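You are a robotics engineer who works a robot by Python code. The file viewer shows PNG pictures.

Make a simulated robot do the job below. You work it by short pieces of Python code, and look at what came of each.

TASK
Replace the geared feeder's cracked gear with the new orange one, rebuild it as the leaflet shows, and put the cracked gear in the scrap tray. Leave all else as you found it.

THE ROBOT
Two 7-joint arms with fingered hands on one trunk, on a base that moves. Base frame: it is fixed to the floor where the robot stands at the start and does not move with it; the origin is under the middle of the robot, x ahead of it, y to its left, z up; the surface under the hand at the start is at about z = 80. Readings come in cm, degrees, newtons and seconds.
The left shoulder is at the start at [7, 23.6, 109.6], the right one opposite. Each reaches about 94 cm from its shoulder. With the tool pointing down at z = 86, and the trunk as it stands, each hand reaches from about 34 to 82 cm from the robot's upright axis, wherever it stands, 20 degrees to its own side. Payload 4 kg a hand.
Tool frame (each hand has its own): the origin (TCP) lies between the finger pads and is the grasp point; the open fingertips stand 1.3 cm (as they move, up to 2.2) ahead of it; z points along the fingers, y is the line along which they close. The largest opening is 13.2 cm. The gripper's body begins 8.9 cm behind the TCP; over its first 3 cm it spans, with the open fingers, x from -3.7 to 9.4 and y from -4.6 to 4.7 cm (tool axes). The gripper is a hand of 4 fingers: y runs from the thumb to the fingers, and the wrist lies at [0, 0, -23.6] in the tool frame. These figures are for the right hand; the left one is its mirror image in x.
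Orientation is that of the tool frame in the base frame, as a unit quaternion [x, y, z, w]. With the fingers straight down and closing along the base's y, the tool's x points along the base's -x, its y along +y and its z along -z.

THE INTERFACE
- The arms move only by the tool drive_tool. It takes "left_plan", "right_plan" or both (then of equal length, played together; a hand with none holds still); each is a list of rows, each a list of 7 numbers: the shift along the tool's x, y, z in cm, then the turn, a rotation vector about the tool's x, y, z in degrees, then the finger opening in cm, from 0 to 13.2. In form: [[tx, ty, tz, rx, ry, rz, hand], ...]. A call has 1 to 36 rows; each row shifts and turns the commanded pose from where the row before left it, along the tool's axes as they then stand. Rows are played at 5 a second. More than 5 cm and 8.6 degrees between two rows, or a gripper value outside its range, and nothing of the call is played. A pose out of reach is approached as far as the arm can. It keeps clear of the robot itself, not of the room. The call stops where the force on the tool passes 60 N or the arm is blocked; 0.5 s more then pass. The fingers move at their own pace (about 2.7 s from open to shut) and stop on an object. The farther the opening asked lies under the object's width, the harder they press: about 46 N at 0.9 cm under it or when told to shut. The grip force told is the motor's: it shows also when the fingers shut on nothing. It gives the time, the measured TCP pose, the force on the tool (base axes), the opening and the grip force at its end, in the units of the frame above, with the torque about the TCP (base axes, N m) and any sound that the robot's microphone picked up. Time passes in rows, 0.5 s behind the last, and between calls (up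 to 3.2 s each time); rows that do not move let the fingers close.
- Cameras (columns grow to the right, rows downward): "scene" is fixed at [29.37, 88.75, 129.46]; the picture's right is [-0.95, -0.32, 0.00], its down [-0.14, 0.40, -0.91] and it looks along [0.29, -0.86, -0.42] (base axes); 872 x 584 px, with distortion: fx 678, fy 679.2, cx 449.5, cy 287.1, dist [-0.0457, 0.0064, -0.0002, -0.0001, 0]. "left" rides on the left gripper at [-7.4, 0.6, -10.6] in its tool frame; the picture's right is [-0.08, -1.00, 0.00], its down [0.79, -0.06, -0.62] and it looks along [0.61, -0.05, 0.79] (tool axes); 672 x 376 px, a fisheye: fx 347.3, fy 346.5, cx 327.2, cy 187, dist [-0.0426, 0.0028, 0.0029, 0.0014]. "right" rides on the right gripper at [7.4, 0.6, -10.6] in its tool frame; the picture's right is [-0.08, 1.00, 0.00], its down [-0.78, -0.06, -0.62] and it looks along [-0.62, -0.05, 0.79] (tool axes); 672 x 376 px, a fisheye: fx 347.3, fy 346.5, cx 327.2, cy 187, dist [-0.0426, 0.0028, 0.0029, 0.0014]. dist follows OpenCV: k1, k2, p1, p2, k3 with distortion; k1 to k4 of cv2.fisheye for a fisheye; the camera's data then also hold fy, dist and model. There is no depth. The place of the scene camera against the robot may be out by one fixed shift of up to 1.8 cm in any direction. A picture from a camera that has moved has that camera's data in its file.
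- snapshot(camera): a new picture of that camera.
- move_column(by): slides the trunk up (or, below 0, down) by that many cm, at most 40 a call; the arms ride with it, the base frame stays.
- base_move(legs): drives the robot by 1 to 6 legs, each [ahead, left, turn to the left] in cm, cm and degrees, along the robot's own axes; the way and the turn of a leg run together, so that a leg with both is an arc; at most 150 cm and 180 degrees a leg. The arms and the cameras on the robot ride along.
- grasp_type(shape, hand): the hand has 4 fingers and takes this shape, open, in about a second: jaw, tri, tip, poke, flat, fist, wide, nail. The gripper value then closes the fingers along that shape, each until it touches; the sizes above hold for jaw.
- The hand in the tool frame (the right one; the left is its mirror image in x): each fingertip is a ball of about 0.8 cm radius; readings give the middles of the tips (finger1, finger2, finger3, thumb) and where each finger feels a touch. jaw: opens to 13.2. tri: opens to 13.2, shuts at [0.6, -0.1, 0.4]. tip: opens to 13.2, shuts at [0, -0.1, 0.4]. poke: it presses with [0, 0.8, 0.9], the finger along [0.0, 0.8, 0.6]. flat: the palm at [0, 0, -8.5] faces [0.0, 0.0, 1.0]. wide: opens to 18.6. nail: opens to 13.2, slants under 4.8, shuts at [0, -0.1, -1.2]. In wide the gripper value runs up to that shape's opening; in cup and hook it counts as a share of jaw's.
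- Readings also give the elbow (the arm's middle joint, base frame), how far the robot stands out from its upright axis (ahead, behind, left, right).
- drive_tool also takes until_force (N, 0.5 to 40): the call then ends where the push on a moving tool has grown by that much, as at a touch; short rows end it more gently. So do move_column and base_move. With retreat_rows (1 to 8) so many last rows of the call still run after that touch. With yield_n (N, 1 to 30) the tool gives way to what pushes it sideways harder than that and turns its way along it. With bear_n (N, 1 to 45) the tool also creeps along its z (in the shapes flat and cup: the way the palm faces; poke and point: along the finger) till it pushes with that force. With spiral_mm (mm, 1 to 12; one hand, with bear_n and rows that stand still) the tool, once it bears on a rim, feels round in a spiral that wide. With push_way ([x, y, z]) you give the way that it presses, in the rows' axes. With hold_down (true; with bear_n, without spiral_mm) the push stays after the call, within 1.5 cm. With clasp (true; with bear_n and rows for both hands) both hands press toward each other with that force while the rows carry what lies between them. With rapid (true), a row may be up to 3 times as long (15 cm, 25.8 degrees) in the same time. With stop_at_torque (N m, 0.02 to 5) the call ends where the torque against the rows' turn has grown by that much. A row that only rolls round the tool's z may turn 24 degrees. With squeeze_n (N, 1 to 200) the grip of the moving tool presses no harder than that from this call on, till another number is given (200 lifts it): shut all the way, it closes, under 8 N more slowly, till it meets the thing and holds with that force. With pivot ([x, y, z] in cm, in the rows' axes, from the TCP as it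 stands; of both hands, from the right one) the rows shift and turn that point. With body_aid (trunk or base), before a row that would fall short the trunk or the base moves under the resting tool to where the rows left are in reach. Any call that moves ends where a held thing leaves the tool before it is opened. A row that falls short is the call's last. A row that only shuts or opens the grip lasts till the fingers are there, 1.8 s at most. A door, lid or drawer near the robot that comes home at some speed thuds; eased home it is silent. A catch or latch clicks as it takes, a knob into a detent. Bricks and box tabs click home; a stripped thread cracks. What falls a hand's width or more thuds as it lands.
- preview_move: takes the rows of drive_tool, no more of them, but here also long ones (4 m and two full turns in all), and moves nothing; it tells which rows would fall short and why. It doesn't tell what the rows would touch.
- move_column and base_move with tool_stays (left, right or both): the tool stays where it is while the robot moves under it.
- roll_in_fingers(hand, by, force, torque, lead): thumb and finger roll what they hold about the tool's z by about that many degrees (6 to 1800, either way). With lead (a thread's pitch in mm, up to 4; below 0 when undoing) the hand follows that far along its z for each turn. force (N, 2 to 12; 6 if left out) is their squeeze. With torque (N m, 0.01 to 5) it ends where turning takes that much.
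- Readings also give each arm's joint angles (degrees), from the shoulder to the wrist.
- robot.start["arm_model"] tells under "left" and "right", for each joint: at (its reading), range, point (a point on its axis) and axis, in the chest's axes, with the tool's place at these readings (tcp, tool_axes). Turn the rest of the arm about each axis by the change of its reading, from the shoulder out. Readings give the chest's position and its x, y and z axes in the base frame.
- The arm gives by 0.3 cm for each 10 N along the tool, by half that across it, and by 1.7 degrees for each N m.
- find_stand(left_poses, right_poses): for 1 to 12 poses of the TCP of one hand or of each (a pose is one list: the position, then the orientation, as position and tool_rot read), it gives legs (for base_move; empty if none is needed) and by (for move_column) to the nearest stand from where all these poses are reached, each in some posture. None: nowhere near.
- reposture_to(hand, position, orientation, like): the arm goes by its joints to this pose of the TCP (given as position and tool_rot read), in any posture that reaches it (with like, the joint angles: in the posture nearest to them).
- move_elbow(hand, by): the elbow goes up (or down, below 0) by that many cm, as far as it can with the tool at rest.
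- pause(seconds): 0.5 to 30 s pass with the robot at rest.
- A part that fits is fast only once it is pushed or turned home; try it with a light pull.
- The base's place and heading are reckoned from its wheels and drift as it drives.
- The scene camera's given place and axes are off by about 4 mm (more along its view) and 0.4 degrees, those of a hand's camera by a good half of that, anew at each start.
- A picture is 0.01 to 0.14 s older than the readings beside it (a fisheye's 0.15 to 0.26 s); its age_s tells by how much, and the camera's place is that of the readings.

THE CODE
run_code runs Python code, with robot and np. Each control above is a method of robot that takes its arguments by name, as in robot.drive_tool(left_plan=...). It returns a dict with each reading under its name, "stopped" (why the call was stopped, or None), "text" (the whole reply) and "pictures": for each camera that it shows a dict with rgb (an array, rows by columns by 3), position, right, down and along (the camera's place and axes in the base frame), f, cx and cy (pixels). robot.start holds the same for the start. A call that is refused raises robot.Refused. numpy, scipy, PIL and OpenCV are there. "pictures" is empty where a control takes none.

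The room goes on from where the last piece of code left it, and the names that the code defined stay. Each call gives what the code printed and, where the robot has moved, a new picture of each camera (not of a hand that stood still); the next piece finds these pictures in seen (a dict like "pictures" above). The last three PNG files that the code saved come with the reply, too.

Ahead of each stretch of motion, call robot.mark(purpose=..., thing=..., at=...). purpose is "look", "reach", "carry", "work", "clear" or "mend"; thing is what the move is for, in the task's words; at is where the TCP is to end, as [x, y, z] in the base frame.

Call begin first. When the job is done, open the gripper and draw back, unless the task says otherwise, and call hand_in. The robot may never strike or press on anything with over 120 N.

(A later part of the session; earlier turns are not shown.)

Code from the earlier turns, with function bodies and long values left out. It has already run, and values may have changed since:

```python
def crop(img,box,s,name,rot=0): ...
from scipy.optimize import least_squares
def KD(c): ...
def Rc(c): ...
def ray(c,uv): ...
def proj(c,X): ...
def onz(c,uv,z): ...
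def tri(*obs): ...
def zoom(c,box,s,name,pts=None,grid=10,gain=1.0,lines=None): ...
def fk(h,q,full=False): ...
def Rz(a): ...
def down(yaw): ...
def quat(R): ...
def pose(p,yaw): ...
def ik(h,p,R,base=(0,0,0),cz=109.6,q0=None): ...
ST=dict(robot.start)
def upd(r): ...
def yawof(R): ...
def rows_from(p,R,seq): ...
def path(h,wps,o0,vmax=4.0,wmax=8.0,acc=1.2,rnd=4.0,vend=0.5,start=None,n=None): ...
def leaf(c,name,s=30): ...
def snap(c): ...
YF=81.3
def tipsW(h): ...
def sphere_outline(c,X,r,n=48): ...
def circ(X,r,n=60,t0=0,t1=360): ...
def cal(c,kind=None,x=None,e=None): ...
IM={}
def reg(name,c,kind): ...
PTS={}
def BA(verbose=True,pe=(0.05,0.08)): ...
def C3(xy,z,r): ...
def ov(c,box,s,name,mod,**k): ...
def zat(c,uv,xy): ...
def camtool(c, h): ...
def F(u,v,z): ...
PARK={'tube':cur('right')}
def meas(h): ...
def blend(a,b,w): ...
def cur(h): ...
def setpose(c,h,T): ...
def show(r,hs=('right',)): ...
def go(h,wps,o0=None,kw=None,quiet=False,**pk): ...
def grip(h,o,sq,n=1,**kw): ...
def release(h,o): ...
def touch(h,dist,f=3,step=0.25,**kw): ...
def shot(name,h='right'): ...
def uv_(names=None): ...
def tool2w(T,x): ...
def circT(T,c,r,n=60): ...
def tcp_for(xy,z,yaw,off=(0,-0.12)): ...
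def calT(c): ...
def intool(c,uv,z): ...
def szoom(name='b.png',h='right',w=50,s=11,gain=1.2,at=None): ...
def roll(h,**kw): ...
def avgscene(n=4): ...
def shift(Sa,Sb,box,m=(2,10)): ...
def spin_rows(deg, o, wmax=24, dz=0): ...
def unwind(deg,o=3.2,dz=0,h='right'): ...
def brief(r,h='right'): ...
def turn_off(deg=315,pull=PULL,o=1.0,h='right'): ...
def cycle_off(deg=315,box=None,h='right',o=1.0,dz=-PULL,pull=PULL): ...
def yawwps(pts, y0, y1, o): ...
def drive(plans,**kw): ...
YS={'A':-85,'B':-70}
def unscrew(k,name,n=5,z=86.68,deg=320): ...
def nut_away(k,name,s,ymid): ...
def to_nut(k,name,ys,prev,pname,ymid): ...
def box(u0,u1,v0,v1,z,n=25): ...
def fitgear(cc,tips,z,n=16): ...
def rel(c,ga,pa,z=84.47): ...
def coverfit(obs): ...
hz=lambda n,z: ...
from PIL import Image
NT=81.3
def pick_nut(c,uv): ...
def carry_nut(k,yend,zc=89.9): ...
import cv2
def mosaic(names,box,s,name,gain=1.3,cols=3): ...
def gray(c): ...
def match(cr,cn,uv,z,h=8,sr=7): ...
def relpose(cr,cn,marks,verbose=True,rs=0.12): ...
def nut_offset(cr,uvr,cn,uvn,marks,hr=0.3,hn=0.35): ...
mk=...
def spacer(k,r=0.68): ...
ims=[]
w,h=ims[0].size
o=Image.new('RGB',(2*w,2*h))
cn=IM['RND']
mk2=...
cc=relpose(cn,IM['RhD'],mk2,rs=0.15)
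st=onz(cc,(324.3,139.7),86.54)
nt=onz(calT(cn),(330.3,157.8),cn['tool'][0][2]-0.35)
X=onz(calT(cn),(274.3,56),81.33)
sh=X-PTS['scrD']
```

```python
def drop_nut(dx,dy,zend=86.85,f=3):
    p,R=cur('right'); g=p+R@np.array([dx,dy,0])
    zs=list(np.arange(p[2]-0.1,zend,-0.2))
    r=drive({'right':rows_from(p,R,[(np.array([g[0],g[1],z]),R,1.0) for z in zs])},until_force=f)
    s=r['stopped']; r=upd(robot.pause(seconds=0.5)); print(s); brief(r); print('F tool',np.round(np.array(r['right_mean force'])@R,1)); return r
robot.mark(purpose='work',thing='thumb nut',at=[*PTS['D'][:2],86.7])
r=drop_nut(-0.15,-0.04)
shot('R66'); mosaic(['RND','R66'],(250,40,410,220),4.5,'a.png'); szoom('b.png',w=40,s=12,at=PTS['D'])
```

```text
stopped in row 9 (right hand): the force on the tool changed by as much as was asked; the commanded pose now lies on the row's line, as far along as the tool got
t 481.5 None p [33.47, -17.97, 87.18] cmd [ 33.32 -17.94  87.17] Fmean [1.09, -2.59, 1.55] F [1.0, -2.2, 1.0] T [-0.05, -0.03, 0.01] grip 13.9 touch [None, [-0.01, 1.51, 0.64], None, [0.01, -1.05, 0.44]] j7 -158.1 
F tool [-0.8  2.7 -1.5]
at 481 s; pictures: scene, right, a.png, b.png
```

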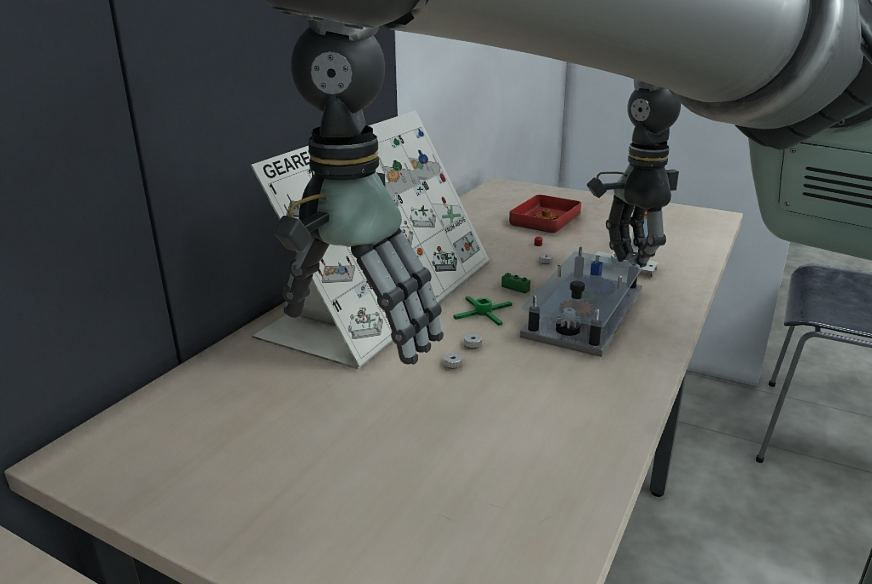

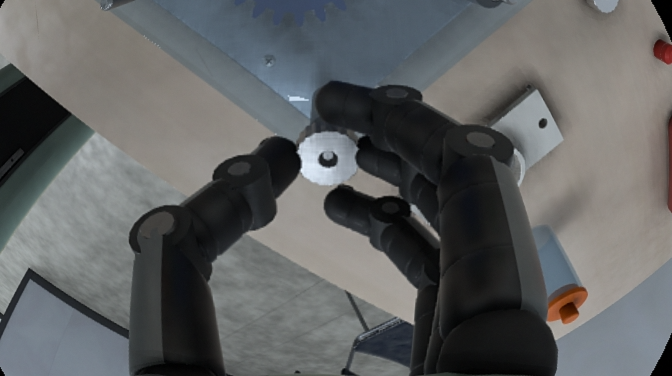

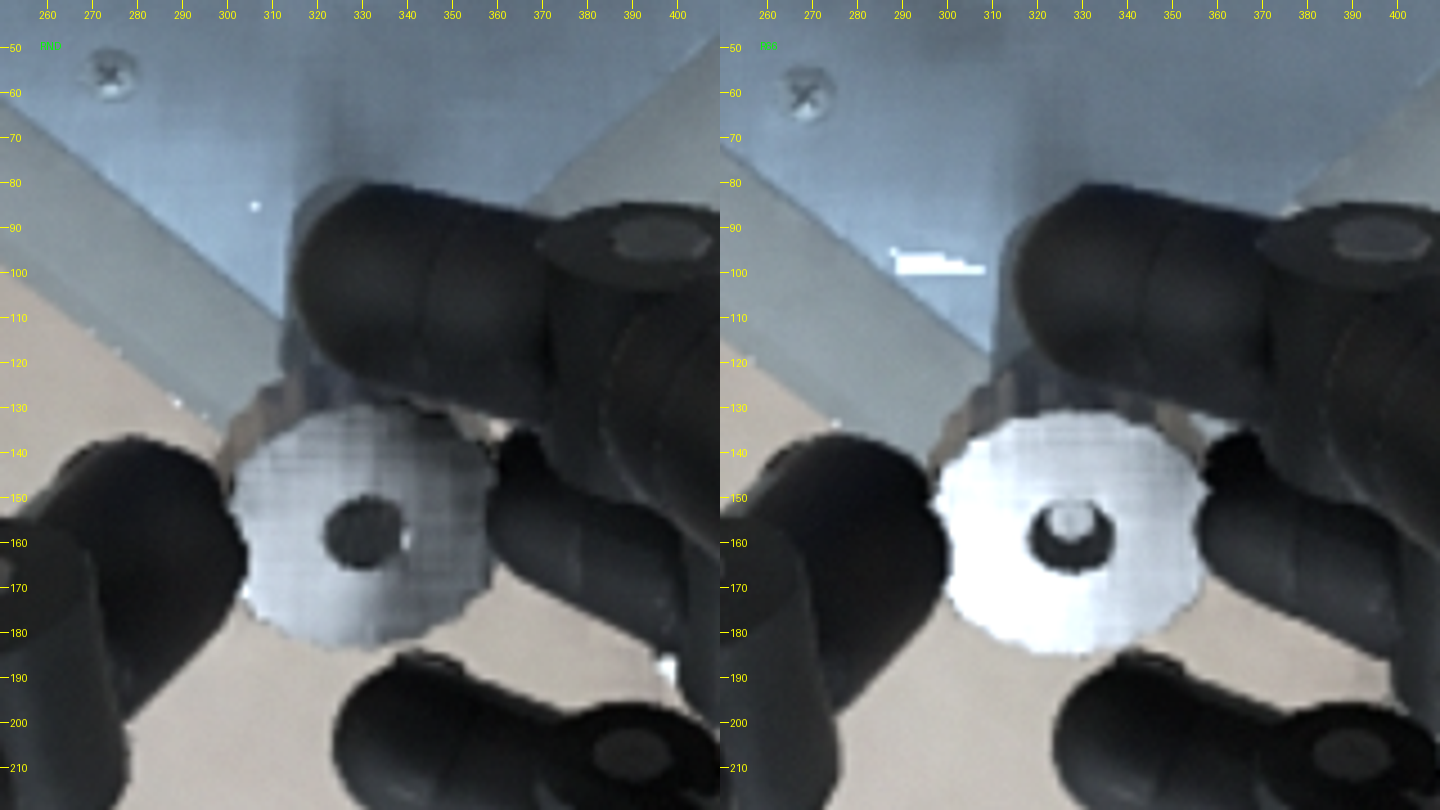

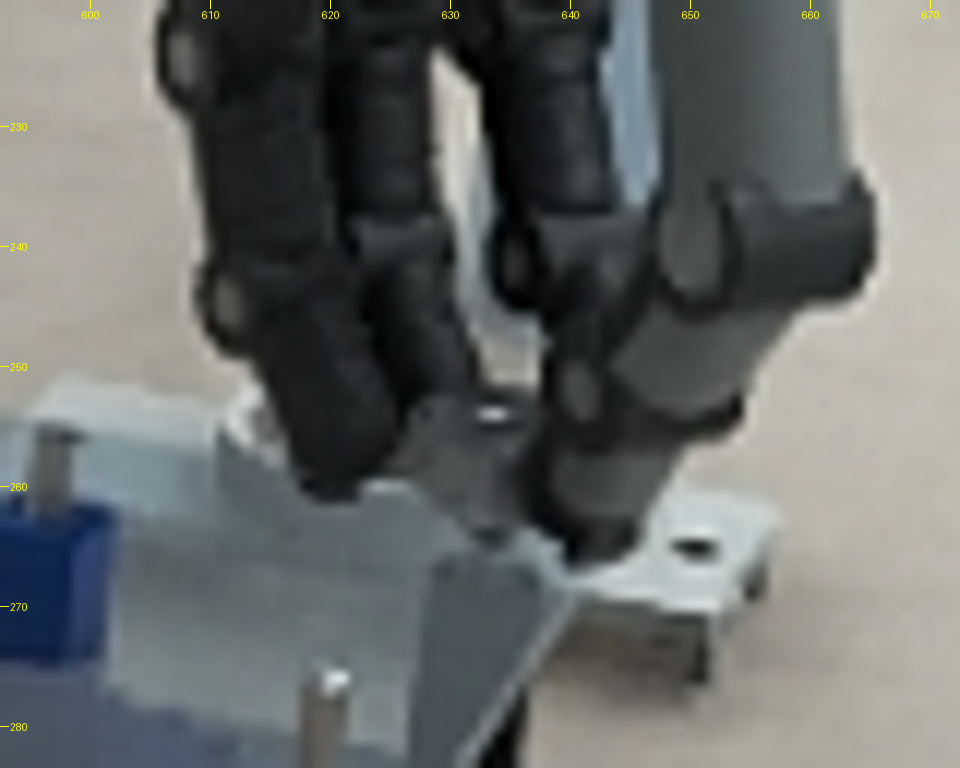

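```python
OFF=np.array([-0.06,0.15,0])
def spin_about(S,y0,deg,z1,o,wmax=23,pre=0,ease=True):
    p,R=cur('right'); n=int(np.ceil(abs(deg)/wmax))+(1 if ease else 0)
    w=np.ones(n)
    if ease: w[0]=w[-1]=0.5
    a=np.cumsum(w)/w.sum()
    seq=[(p,R,o)]*pre
    for t in a:
        Rk=down(y0+deg*t); q=np.r_[S[:2],p[2]+(z1-p[2])*t]-Rk@OFF; seq.append((q,Rk,o))
    return rows_from(p,R,seq)
def yaw_unw(k):
    y=yawof(cur('right')[1]); y+=360*np.round(((YS[k]+160)-y)/360); return y
def turn(k,S,deg,z1,wmax=23,tq=0.15):
    y0=yaw_unw(k); r=drive({'right':spin_about(S,y0,-deg,z1,1.0,wmax)},rapid=True,stop_at_torque=tq); brief(r)
    print('   turned %.0f'%(y0-yaw_unw(k)),'F tool',np.round(np.array(ST['right_contact_force'])@cur('right')[1],1)); return r
def regrip(k,S,z1,yto=None):
    y0=yaw_unw(k); yto=YS[k]+320 if yto is None else yto
    r=drive({'right':[[0,0,0,0,0,0,3.2]]})
    r=drive({'right':spin_about(S,y0,yto-y0,z1,3.2,25)},rapid=True)
    if r['stopped']: brief(r); return r
    r=drive({'right':[[0,0,0,0,0,0,1.0]]*3},squeeze_n=14)
    if ST['right_finger_force']<8: r=upd(robot.pause(seconds=0.6))
    return r
SD=np.array([33.49,-18.13,0])
try:
    r=turn('D',SD,320,87.05)
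except robot.Refused as e: print(e)
shot('R67'); mosaic(['R66','R67'],(250,40,410,220),4.5,'a.png')
```

```text
t 485.0 None p [33.25, -18.1, 87.1] cmd [ 33.34 -18.05  87.06] Fmean None F [-0.5, -4.1, 1.0] T [0.02, -0.02, 0.02] grip 13.1 touch [None, [0.02, 1.47, 0.59], None, [-0.03, -0.86, 0.36]] j7 160.8 
   turned 320 F tool [-4.1  0.3 -1. ]
at 485 s; pictures: scene, right, a.png
```

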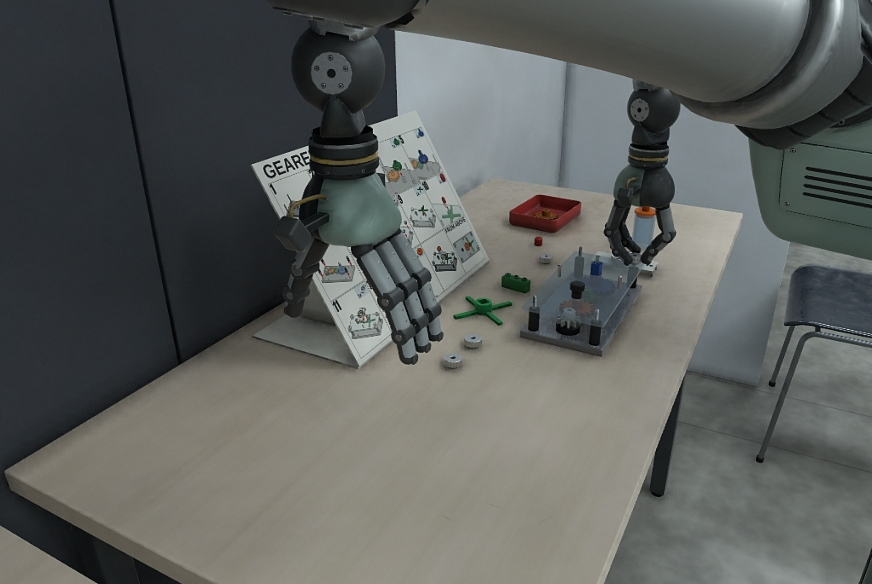

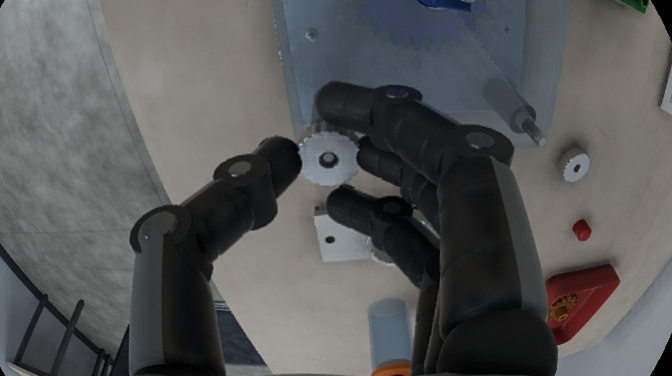

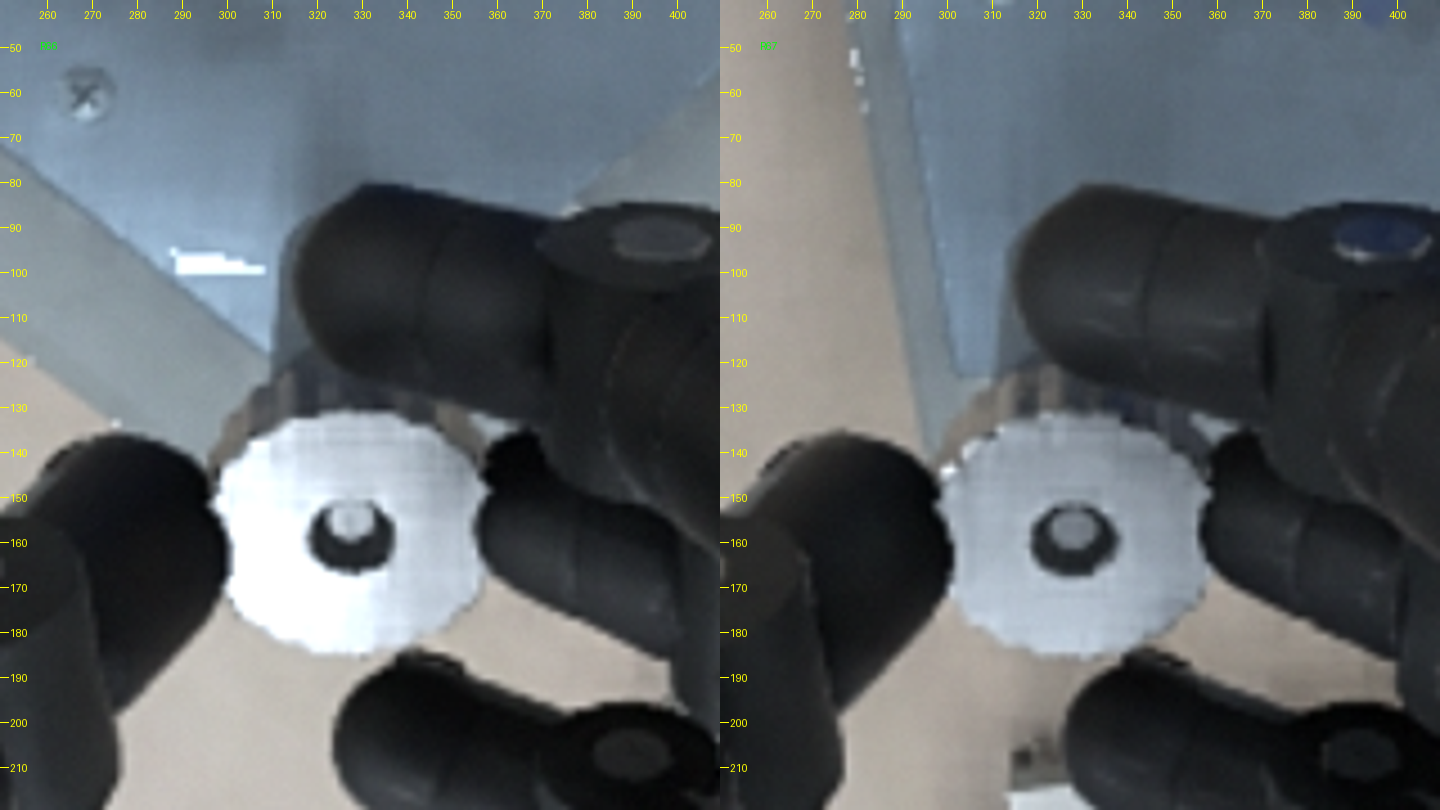

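```python
SD=np.array([33.49,-18.20,0]); names=[]
for i,z in enumerate((87.0,86.9)):
    r=regrip('D',SD,z)
    if r['stopped']: break
    r=turn('D',SD,320,z-0.089); shot('Rt%d'%i); names.append('Rt%d'%i)
    if r['stopped']: break
mosaic(['R67']+names,(280,110,380,200),5.5,'a.png')
```

```text
t 495.3 None p [33.39, -17.96, 86.88] cmd [ 33.36 -18.09  86.91] Fmean None F [-3.1, 0.1, 1.3] T [-0.03, -0.04, 0.03] grip 14.6 touch [None, [-0.09, 1.6, 0.58], None, [-0.07, -0.94, 0.24]] j7 160.0 
   turned 320 F tool [-0.5 -3.1 -1.3]
t 504.7 None p [33.27, -18.1, 86.81] cmd [ 33.34 -18.11  86.81] Fmean None F [-2.6, -1.5, -0.4] T [-0.01, -0.02, -0.01] grip 14.3 touch [None, [-0.03, 1.69, 0.65], None, [-0.12, -0.92, 0.3]] j7 159.7 
   turned 320 F tool [-2.  -2.3  0.4]
at 505 s; pictures: scene, a.png
```

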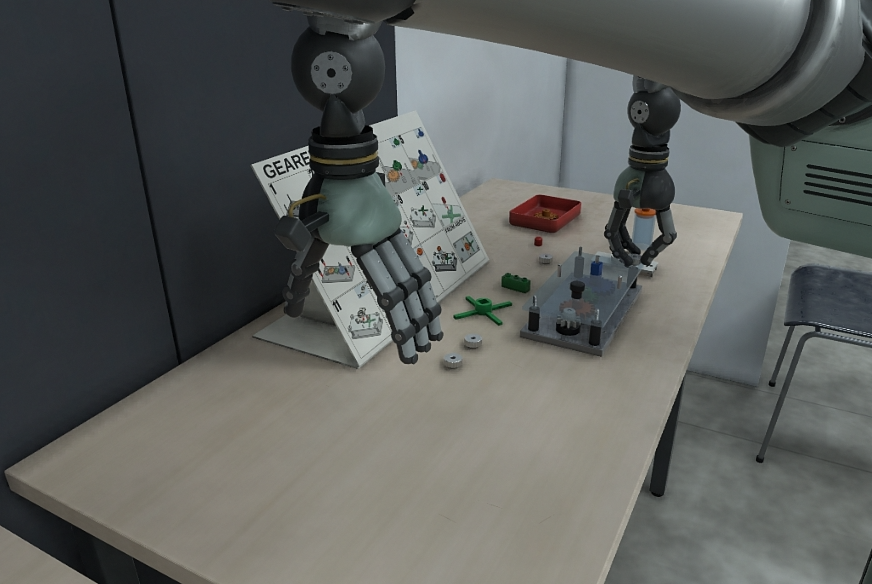

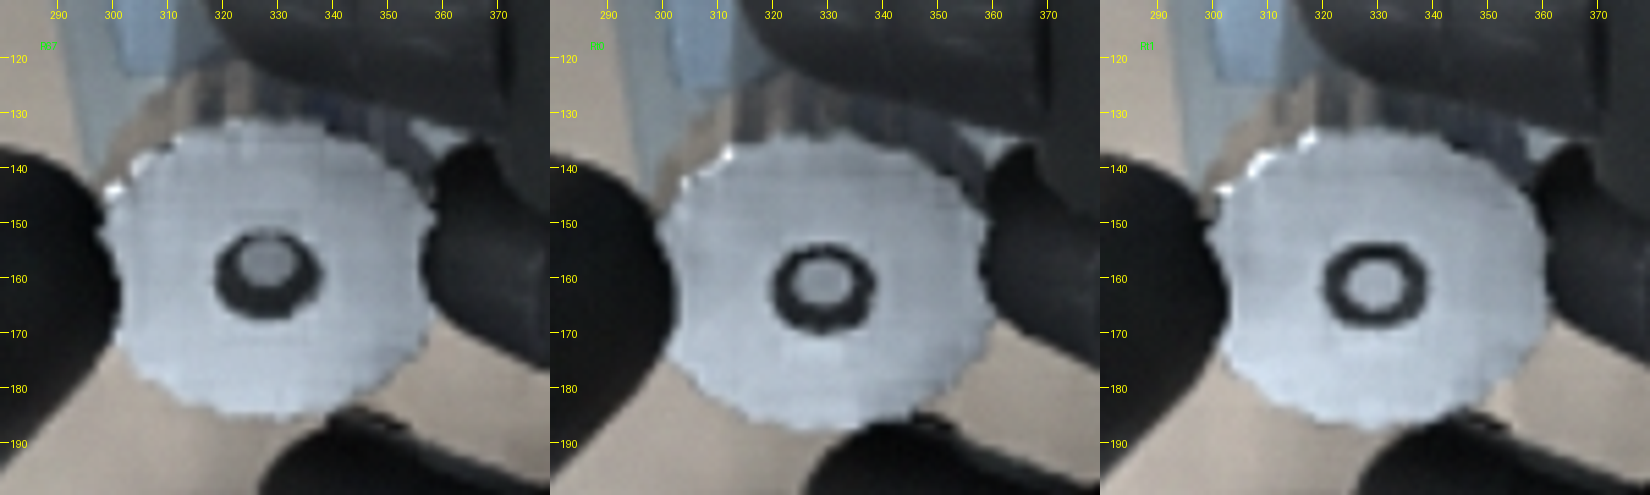

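```python
OFF=np.array([-0.05,0.23,0]); SD=np.array([33.49,-18.19,0])
r=regrip('D',SD,86.8)
if not r['stopped']:
    r=turn('D',SD,320,86.72,wmax=13,tq=0.15); print(r['text']); shot('Rt2')
mosaic(['Rt1','Rt2'],(280,110,380,200),5.5,'a.png')
```

```text
t 517.0 None p [33.27, -18.12, 86.8] cmd [ 33.27 -18.1   86.73] Fmean None F [-0.9, -1.2, 0.9] T [-0.03, -0.06, 0.05] grip 14.1 touch [None, [-0.02, 1.74, 0.86], None, [0.01, -0.85, 0.27]] j7 159.9 
   turned 320 F tool [-1.3 -0.7 -0.9]
t: 517.0
left_position: [56.42, 36.64, 98.09]
left_tool_rot: [-0.65, 0.76, 0.0, 0.002]
left_contact_force: [-0.7, 0.4, 0.4]
left_ft_torque: [-0.01, 0.0, 0.04]
left_opening: 13.17
left_finger_force: 0.1
left_shape: jaw
left_fingertips: [[-2.36, 7.39, 0.61], [0.02, 7.34, 0.56], [2.33, 7.4, 0.49], [-0.07, -7.45, 0.33]]
left_joint angles: [141.4, 74.2, -137.5, 127.8, -84.5, 11.1, -27.5]
left_elbow: [42.36, 61.69, 131.62]
right_position: [33.27, -18.12, 86.8]
right_tool_rot: [0.77, 0.638, 0.002, 0.0]
right_contact_force: [-0.9, -1.2, 0.9]
right_ft_torque: [-0.03, -0.06, 0.05]
right_opening: 1.39
right_finger_force: 14.1
right_shape: jaw
right_fingertips: [[2.3, 0.72, 0.29], [0.06, 2.12, 0.62], [-2.31, 0.74, 0.31], [0.04, -1.6, 0.24]]
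right_touch: [-, [-0.02, 1.74, 0.86], -, [0.01, -0.85, 0.27]]
right_joint angles: [99.1, 46.6, -113.9, 130.8, -72.6, -6.6, 159.9]
right_elbow: [17.86, -39.99, 126.83]
right joints allow a turn about the tool's z of: [10.0, -330.0]
trunk travel left (down, up): [-72.2, 21.8]
robot x, y, heading: [5.99, 15.81, -22.7]
stands out: [47.3, 28.8, 64.3, 54.5]
chest position: [6.15, 15.64, 124.12]
chest axes: [[0.922, -0.3872, -0.003], [0.3872, 0.922, -0.0005], [0.0029, -0.0007, 1.0]]
at 517 s; pictures: scene, a.png
```

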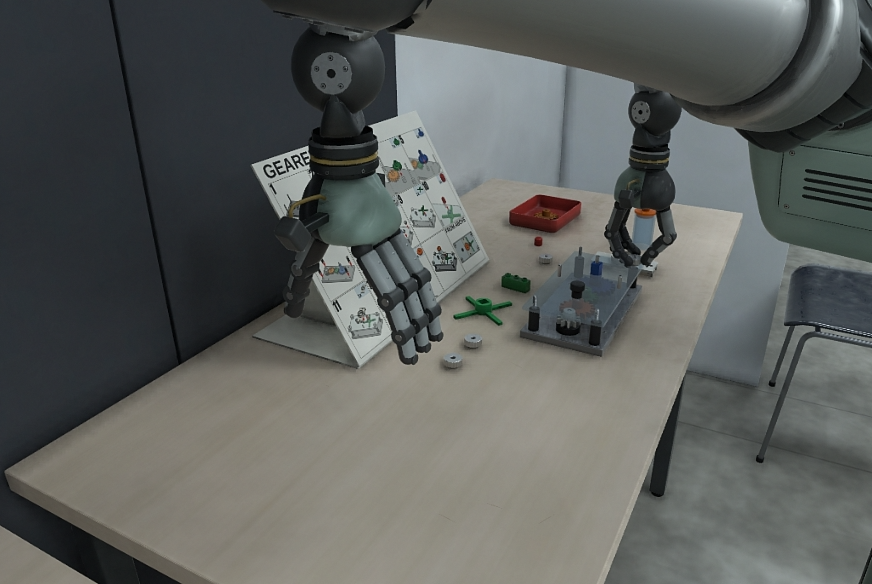

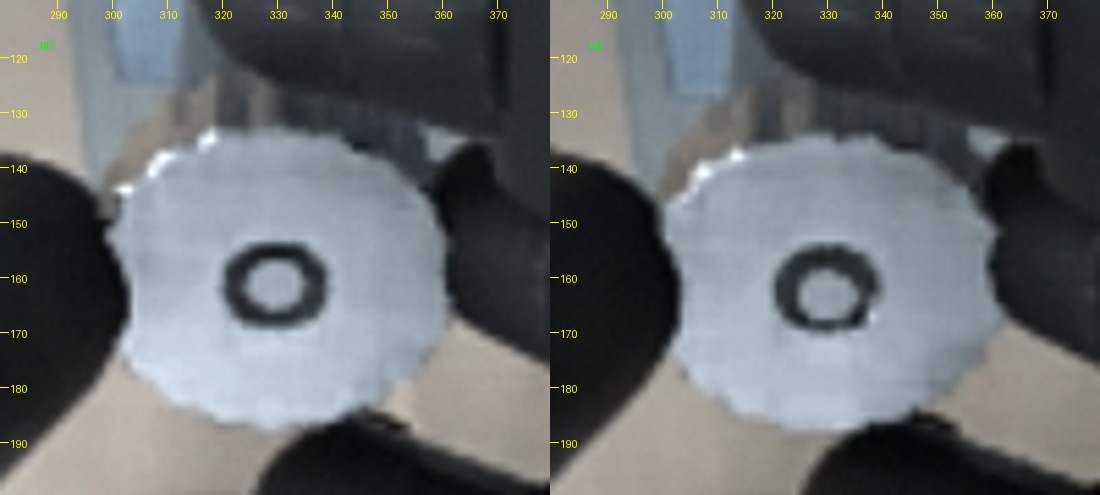

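```python
r=regrip('D',SD,86.74)
shot('Rt3a')
if not r['stopped']:
    r=turn('D',SD,320,86.70,wmax=12,tq=0.14); shot('Rt3')
mosaic(['Rt2','Rt3a','Rt3'],(280,110,380,200),5.5,'a.png')
```

```text
t 531.7 None p [33.13, -17.98, 86.66] cmd [ 33.25 -18.08  86.69] Fmean None F [-3.4, 1.5, 0.1] T [0.01, -0.01, 0.1] grip 13.7 touch [None, [0.02, 1.66, 0.54], None, [-0.05, -0.86, 0.3]] j7 159.5 
   turned 320 F tool [ 0.8 -3.6 -0.1]
at 532 s; pictures: scene, a.png
```

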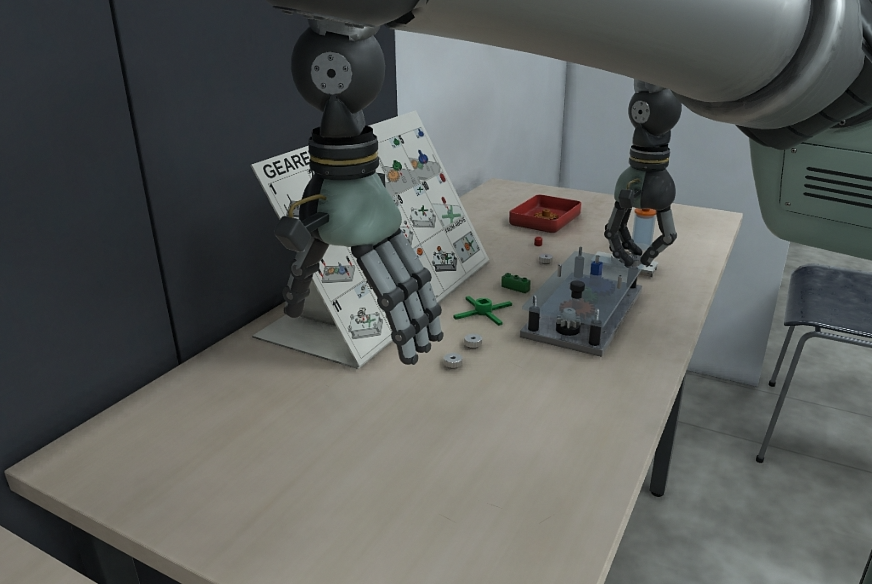

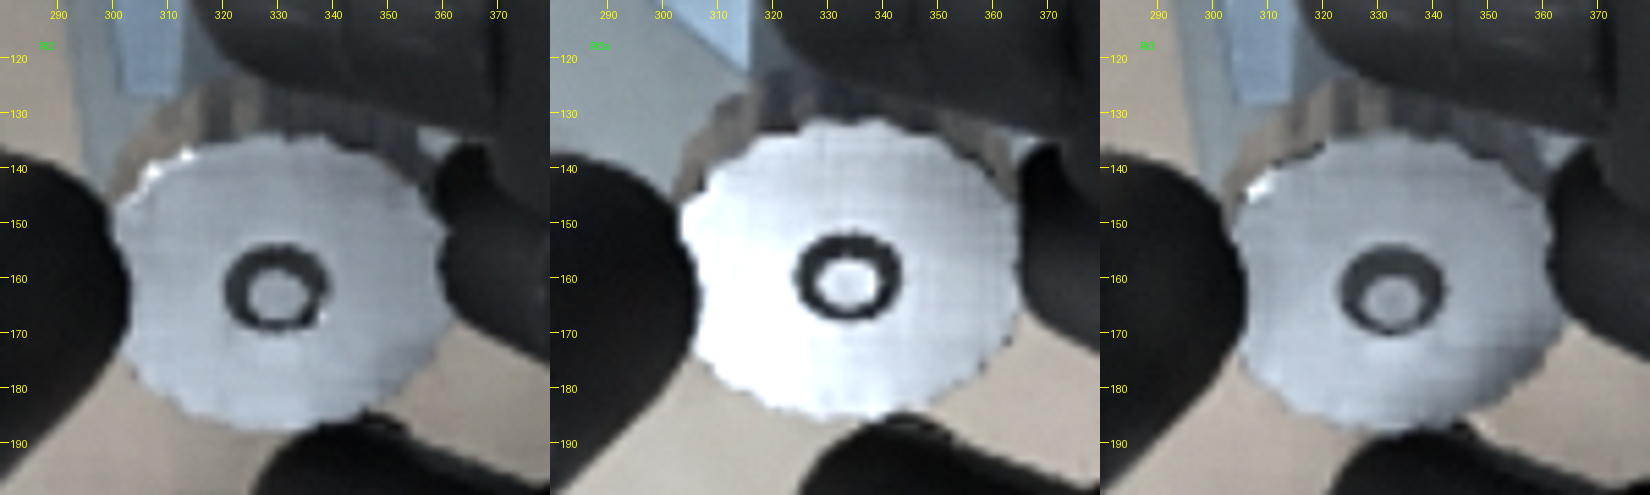

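```python
r=robot.snapshot(camera='right'); print([k for k in r if 'torque' in k], r.get('right_ft_torque'))
if 'right_ft_torque' in r:
    print(np.mean([robot.snapshot(camera='right')['right_ft_torque'] for i in range(6)],0))
def studoff(c,uv,show_=False):
    g=c['rgb'].astype(np.float32).mean(2); s=8; h=14
    A=cv2.resize(cv2.getRectSubPix(g,(2*h+1,2*h+1),tuple(map(float,uv))),None,fx=s,fy=s,interpolation=cv2.INTER_CUBIC)
    lo=np.percentile(A,5); hi=np.percentile(A,70); m=(A<(lo+hi)/2).astype(np.uint8)
    n,lab,st,_=cv2.connectedComponentsWithStats(m); i=1+st[1:,4].argmax(); m=(lab==i).astype(np.uint8)
    cs,hh=cv2.findContours(m,cv2.RETR_CCOMP,cv2.CHAIN_APPROX_NONE); cs=sorted(cs,key=cv2.contourArea,reverse=True)
    eo=cv2.fitEllipse(cv2.convexHull(cs[0])); out=np.array(eo[0])/s-h-.5+.5/s+uv
    if len(cs)<2: return out,None
    ei=cv2.fitEllipse(cs[1]); inn=np.array(ei[0])/s-h-.5+.5/s+uv
    cc=calT(c); z=c['tool'][0][2]-0.3 if uv[1]>150 else 86.54
    X=onz(cc,out,z); k=(proj(cc,X+[0,0,0.1])-proj(cc,X))[1]/0.1
    return np.round(out,1),np.round(inn-out,2),'stud above nut top %.3f'%((inn-out)[1]/k)
for n,uv in (('RhD',(324,140)),('RhC',(324,140)),('Rt0',(329,162)),('Rt1',(329,161)),('Rt2',(330,162)),('Rt3a',(334,160)),('Rt3',(332.5,162))):
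    try: print(n,studoff(IM[n],np.array(uv,float)))
    except Exception as e: print(n,e)
mosaic(['RhD','RhC','R35','R31','R30','R29'],(280,100,380,200),5,'a.png')
```

```text
[] None
RhD (array([324.2, 139.7]), array([-0.09,  1.22]), 'stud above nut top 0.100')
RhC (array([323. , 135.1]), array([-0.07,  1.27]), 'stud above nut top 0.108')
Rt0 (array([329.3, 162.2]), array([-0.08, -1.39]), 'stud above nut top -0.095')
Rt1 (array([329.6, 161.4]), array([-0.02, -0.05]), 'stud above nut top -0.003')
Rt2 (array([330. , 162.1]), array([-0.04,  1.2 ]), 'stud above nut top 0.082')
Rt3a (array([334. , 159.8]), array([-0.16,  1.12]), 'stud above nut top 0.076')
Rt3 (array([332.8, 162.3]), array([-0.11,  1.94]), 'stud above nut top 0.133')
at 532 s; pictures: a.png
```

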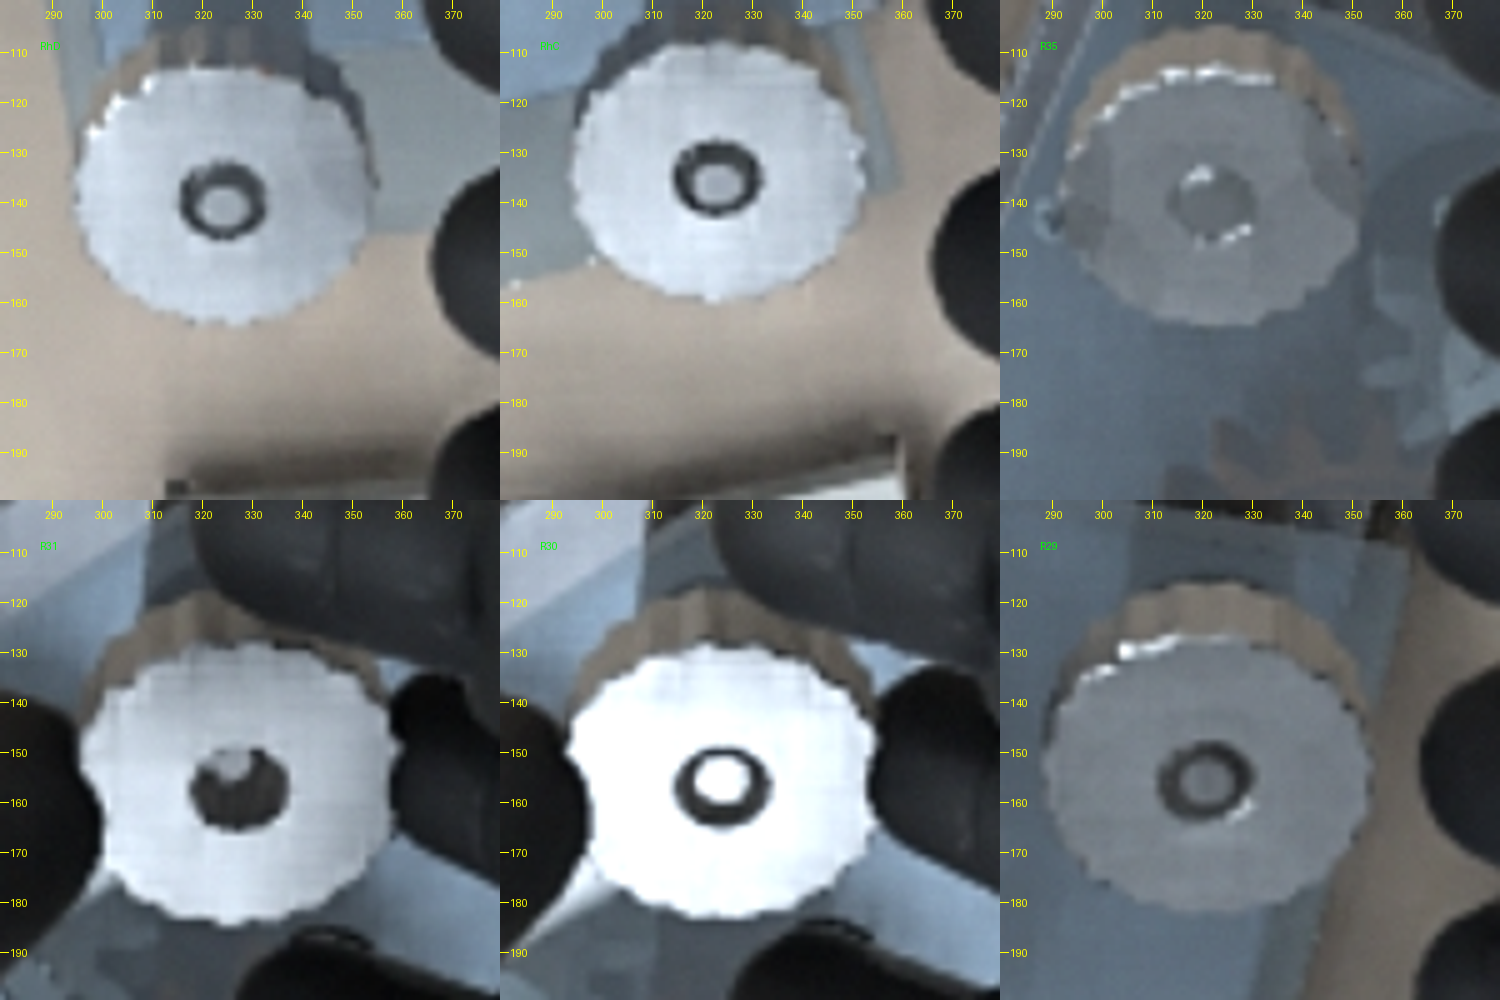

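```python
def to_park(k,kprev):
    p,R=cur('right'); y0=yaw_unw(kprev); P0=PARK[k][0]
    robot.mark(purpose='clear',thing='thumb nut',at=[p[0],p[1],90])
    r=drive({'right':[[0,0,0,0,0,0,3.3]]}); shot('RT'+kprev)
    robot.mark(purpose='reach',thing='thumb nut',at=list(P0))
    yy=lambda t:down(y0+(YF-y0)*t)
    a=np.array([p[0],p[1],90.3]); b=np.array([P0[0],P0[1],90.0])
    wps=[(a,yy(0.12),3.4),((a+b)/2,yy(0.5),3.4),(b,yy(0.88),3.4),(P0+[0,0,4],yy(1),3.4),(np.r_[P0[:2],83.2],yy(1),3.4,1.5)]
    rows=path('right',wps,3.3,wmax=18,vmax=3.5,rnd=3,vend=0.4); t=robot.preview_move(right_plan=rows)['text'].split('\n')[0]; print(len(rows),t)
    if not t.startswith('every'): return
    r=drive({'right':rows},rapid=True); r=upd(robot.pause(seconds=0.5)); brief(r)
    c=shot('RP'+k); zoom(c,(250,60,410,220),6,'a.png',gain=1.3); return c
c=to_park('C','D'); print(studoff(IM['RTD'],np.array([330.,161])))
```

```text
14 every row is in reach
t 537.0 None p [50.02, -26.61, 83.32] cmd [ 50.   -26.59  83.22] Fmean [-0.1, 0.14, 0.36] F [-0.7, 0.7, 0.6] T [-0.01, -0.03, 0.0] grip 0.0 touch None j7 -46.4 
(array([330.9, 161.3]), array([0.06, 1.86]), 'stud above nut top 0.127')
at 537 s; pictures: scene, right, a.png
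```

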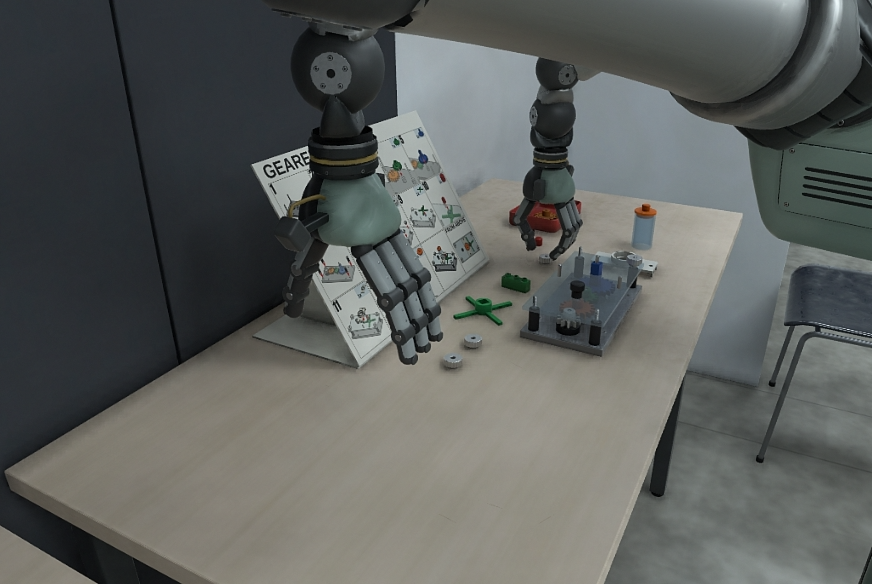

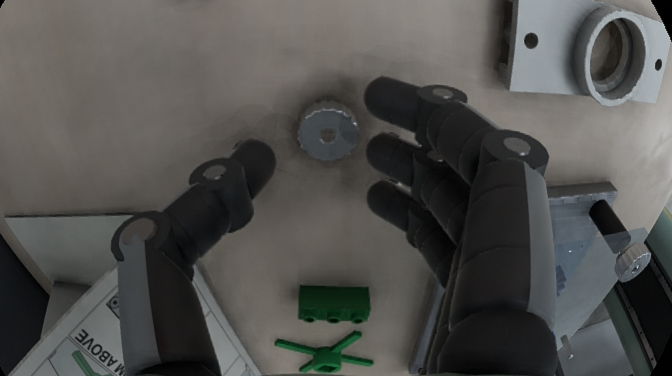

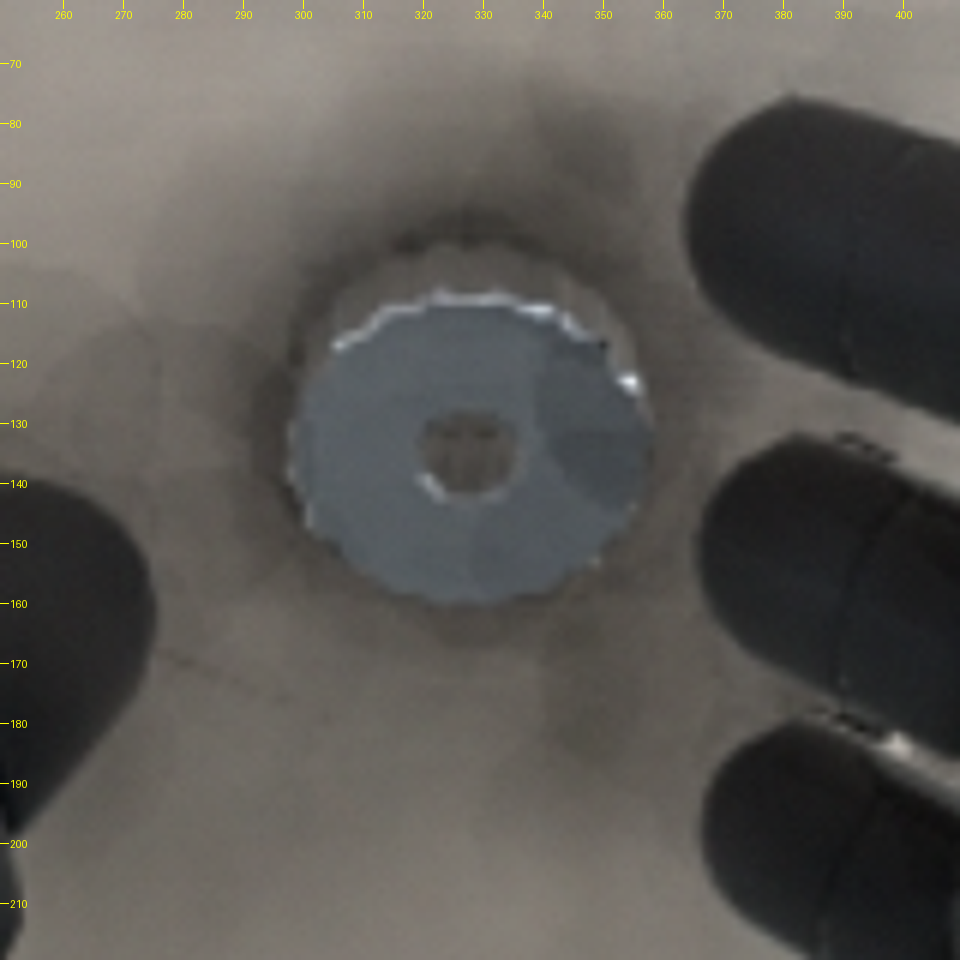

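```python
def pick_nut(c,uv):
    d=intool(c,uv,NT); print('nut in tool',d)
    p,R=cur('right'); g=p+R@np.array([d[0]+0.06,d[1]-0.22,0]); g[2]=81.64
    r=go('right',[(g+[0,0,0.6],R,3.3),(g,R,3.2)],vmax=0.8,rnd=0.5,vend=0.3,kw=dict(until_force=3),quiet=True); brief(r)
    r=drive({'right':[[0,0,0,0,0,0,1.0]]*3},squeeze_n=14)
    if ST['right_finger_force']<8: r=upd(robot.pause(seconds=0.6))
    brief(r); return r
def carry_nut(k,yend,zc=89.9):
    p,R=cur('right'); y0=yawof(R); Re=down(yend)
    g=np.r_[PTS[k][:2],88.55]-Re@np.array([0.0,0.26,0])
    robot.mark(purpose='carry',thing='thumb nut',at=[g[0],g[1],87.2])
    a=np.array([p[0],p[1],zc]); b=np.array([g[0],g[1],zc])
    wps=[(p+[0,0,3],R,1.0),(a,down(y0+0.25*(yend-y0)),1.0),(b,down(yend-8),1.0),(g,Re,1.0,0.8)]
    rows=path('right',wps,1.0,wmax=18,vmax=3,rnd=2.5,vend=0.3); t=robot.preview_move(right_plan=rows)['text'].split('\n')[0]; print(len(rows),t)
    if not t.startswith('every'): return
    r=drive({'right':rows},rapid=True); r=upd(robot.pause(seconds=0.5)); brief(r); print(ST['right_joint angles'])
    c=shot('RN'+k); return c
def check(k,names,box=(255,35,385,195)):
    ims=[]
    for n in names:
        c=IM[n]; cc=calT(c)
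        zoom(c,box,5,'a.png',lines=[proj(cc,m) for m in spacer(k,0.72)+[C3(PTS['scr'+k],81.33,0.35)]],gain=1.5); ims.append(Image.open('a.png').copy())
    w,h=ims[0].size; o=Image.new('RGB',(len(ims)*w,h))
    for i,im in enumerate(ims): o.paste(im,(i*w,0))
    o.save('a.png')
r=pick_nut(IM['RPC'],(327.5,135))
if ST['right_finger_force']>8:
    c=carry_nut('C',YS['C']+320)
    check('C',['R38','RNC'],(240,20,410,195)); mosaic(['R38','RNC'],(0,0,672,376),1.7,'b.png',cols=1,gain=1.2); szoom('c.png',w=40,s=12,at=PTS['C'])
```

```text
nut in tool [0.03 0.22 1.94]
t 538.2 None p [49.92, -26.62, 81.65] cmd [ 49.97 -26.67  81.64] Fmean None F [0.1, 0.0, -0.4] T [0.0, -0.03, 0.01] grip 0.1 touch None j7 -46.9 
t 540.4 None p [49.84, -26.67, 81.84] cmd [ 49.97 -26.67  81.64] Fmean [0.18, -0.07, 0.48] F [0.4, 0.7, 1.9] T [-0.01, 0.0, 0.0] grip 14.1 touch [None, [0.06, 1.62, 0.48], None, [-0.04, -0.86, 0.28]] j7 -46.9 
11 every row is in reach
t 543.5 None p [42.42, -19.38, 88.7] cmd [ 42.46 -19.27  88.57] Fmean [0.14, -0.28, -0.09] F [0.5, 0.0, 0.3] T [0.03, 0.0, 0.03] grip 14.0 touch [None, [-0.1, 1.53, 0.49], None, [-0.04, -0.84, 0.3]] j7 -154.6 
[113.4, 31.9, -130.2, 114.7, -57.5, 7.0, -154.6]
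at 544 s; pictures: scene, right, a.png, b.png, c.png
```

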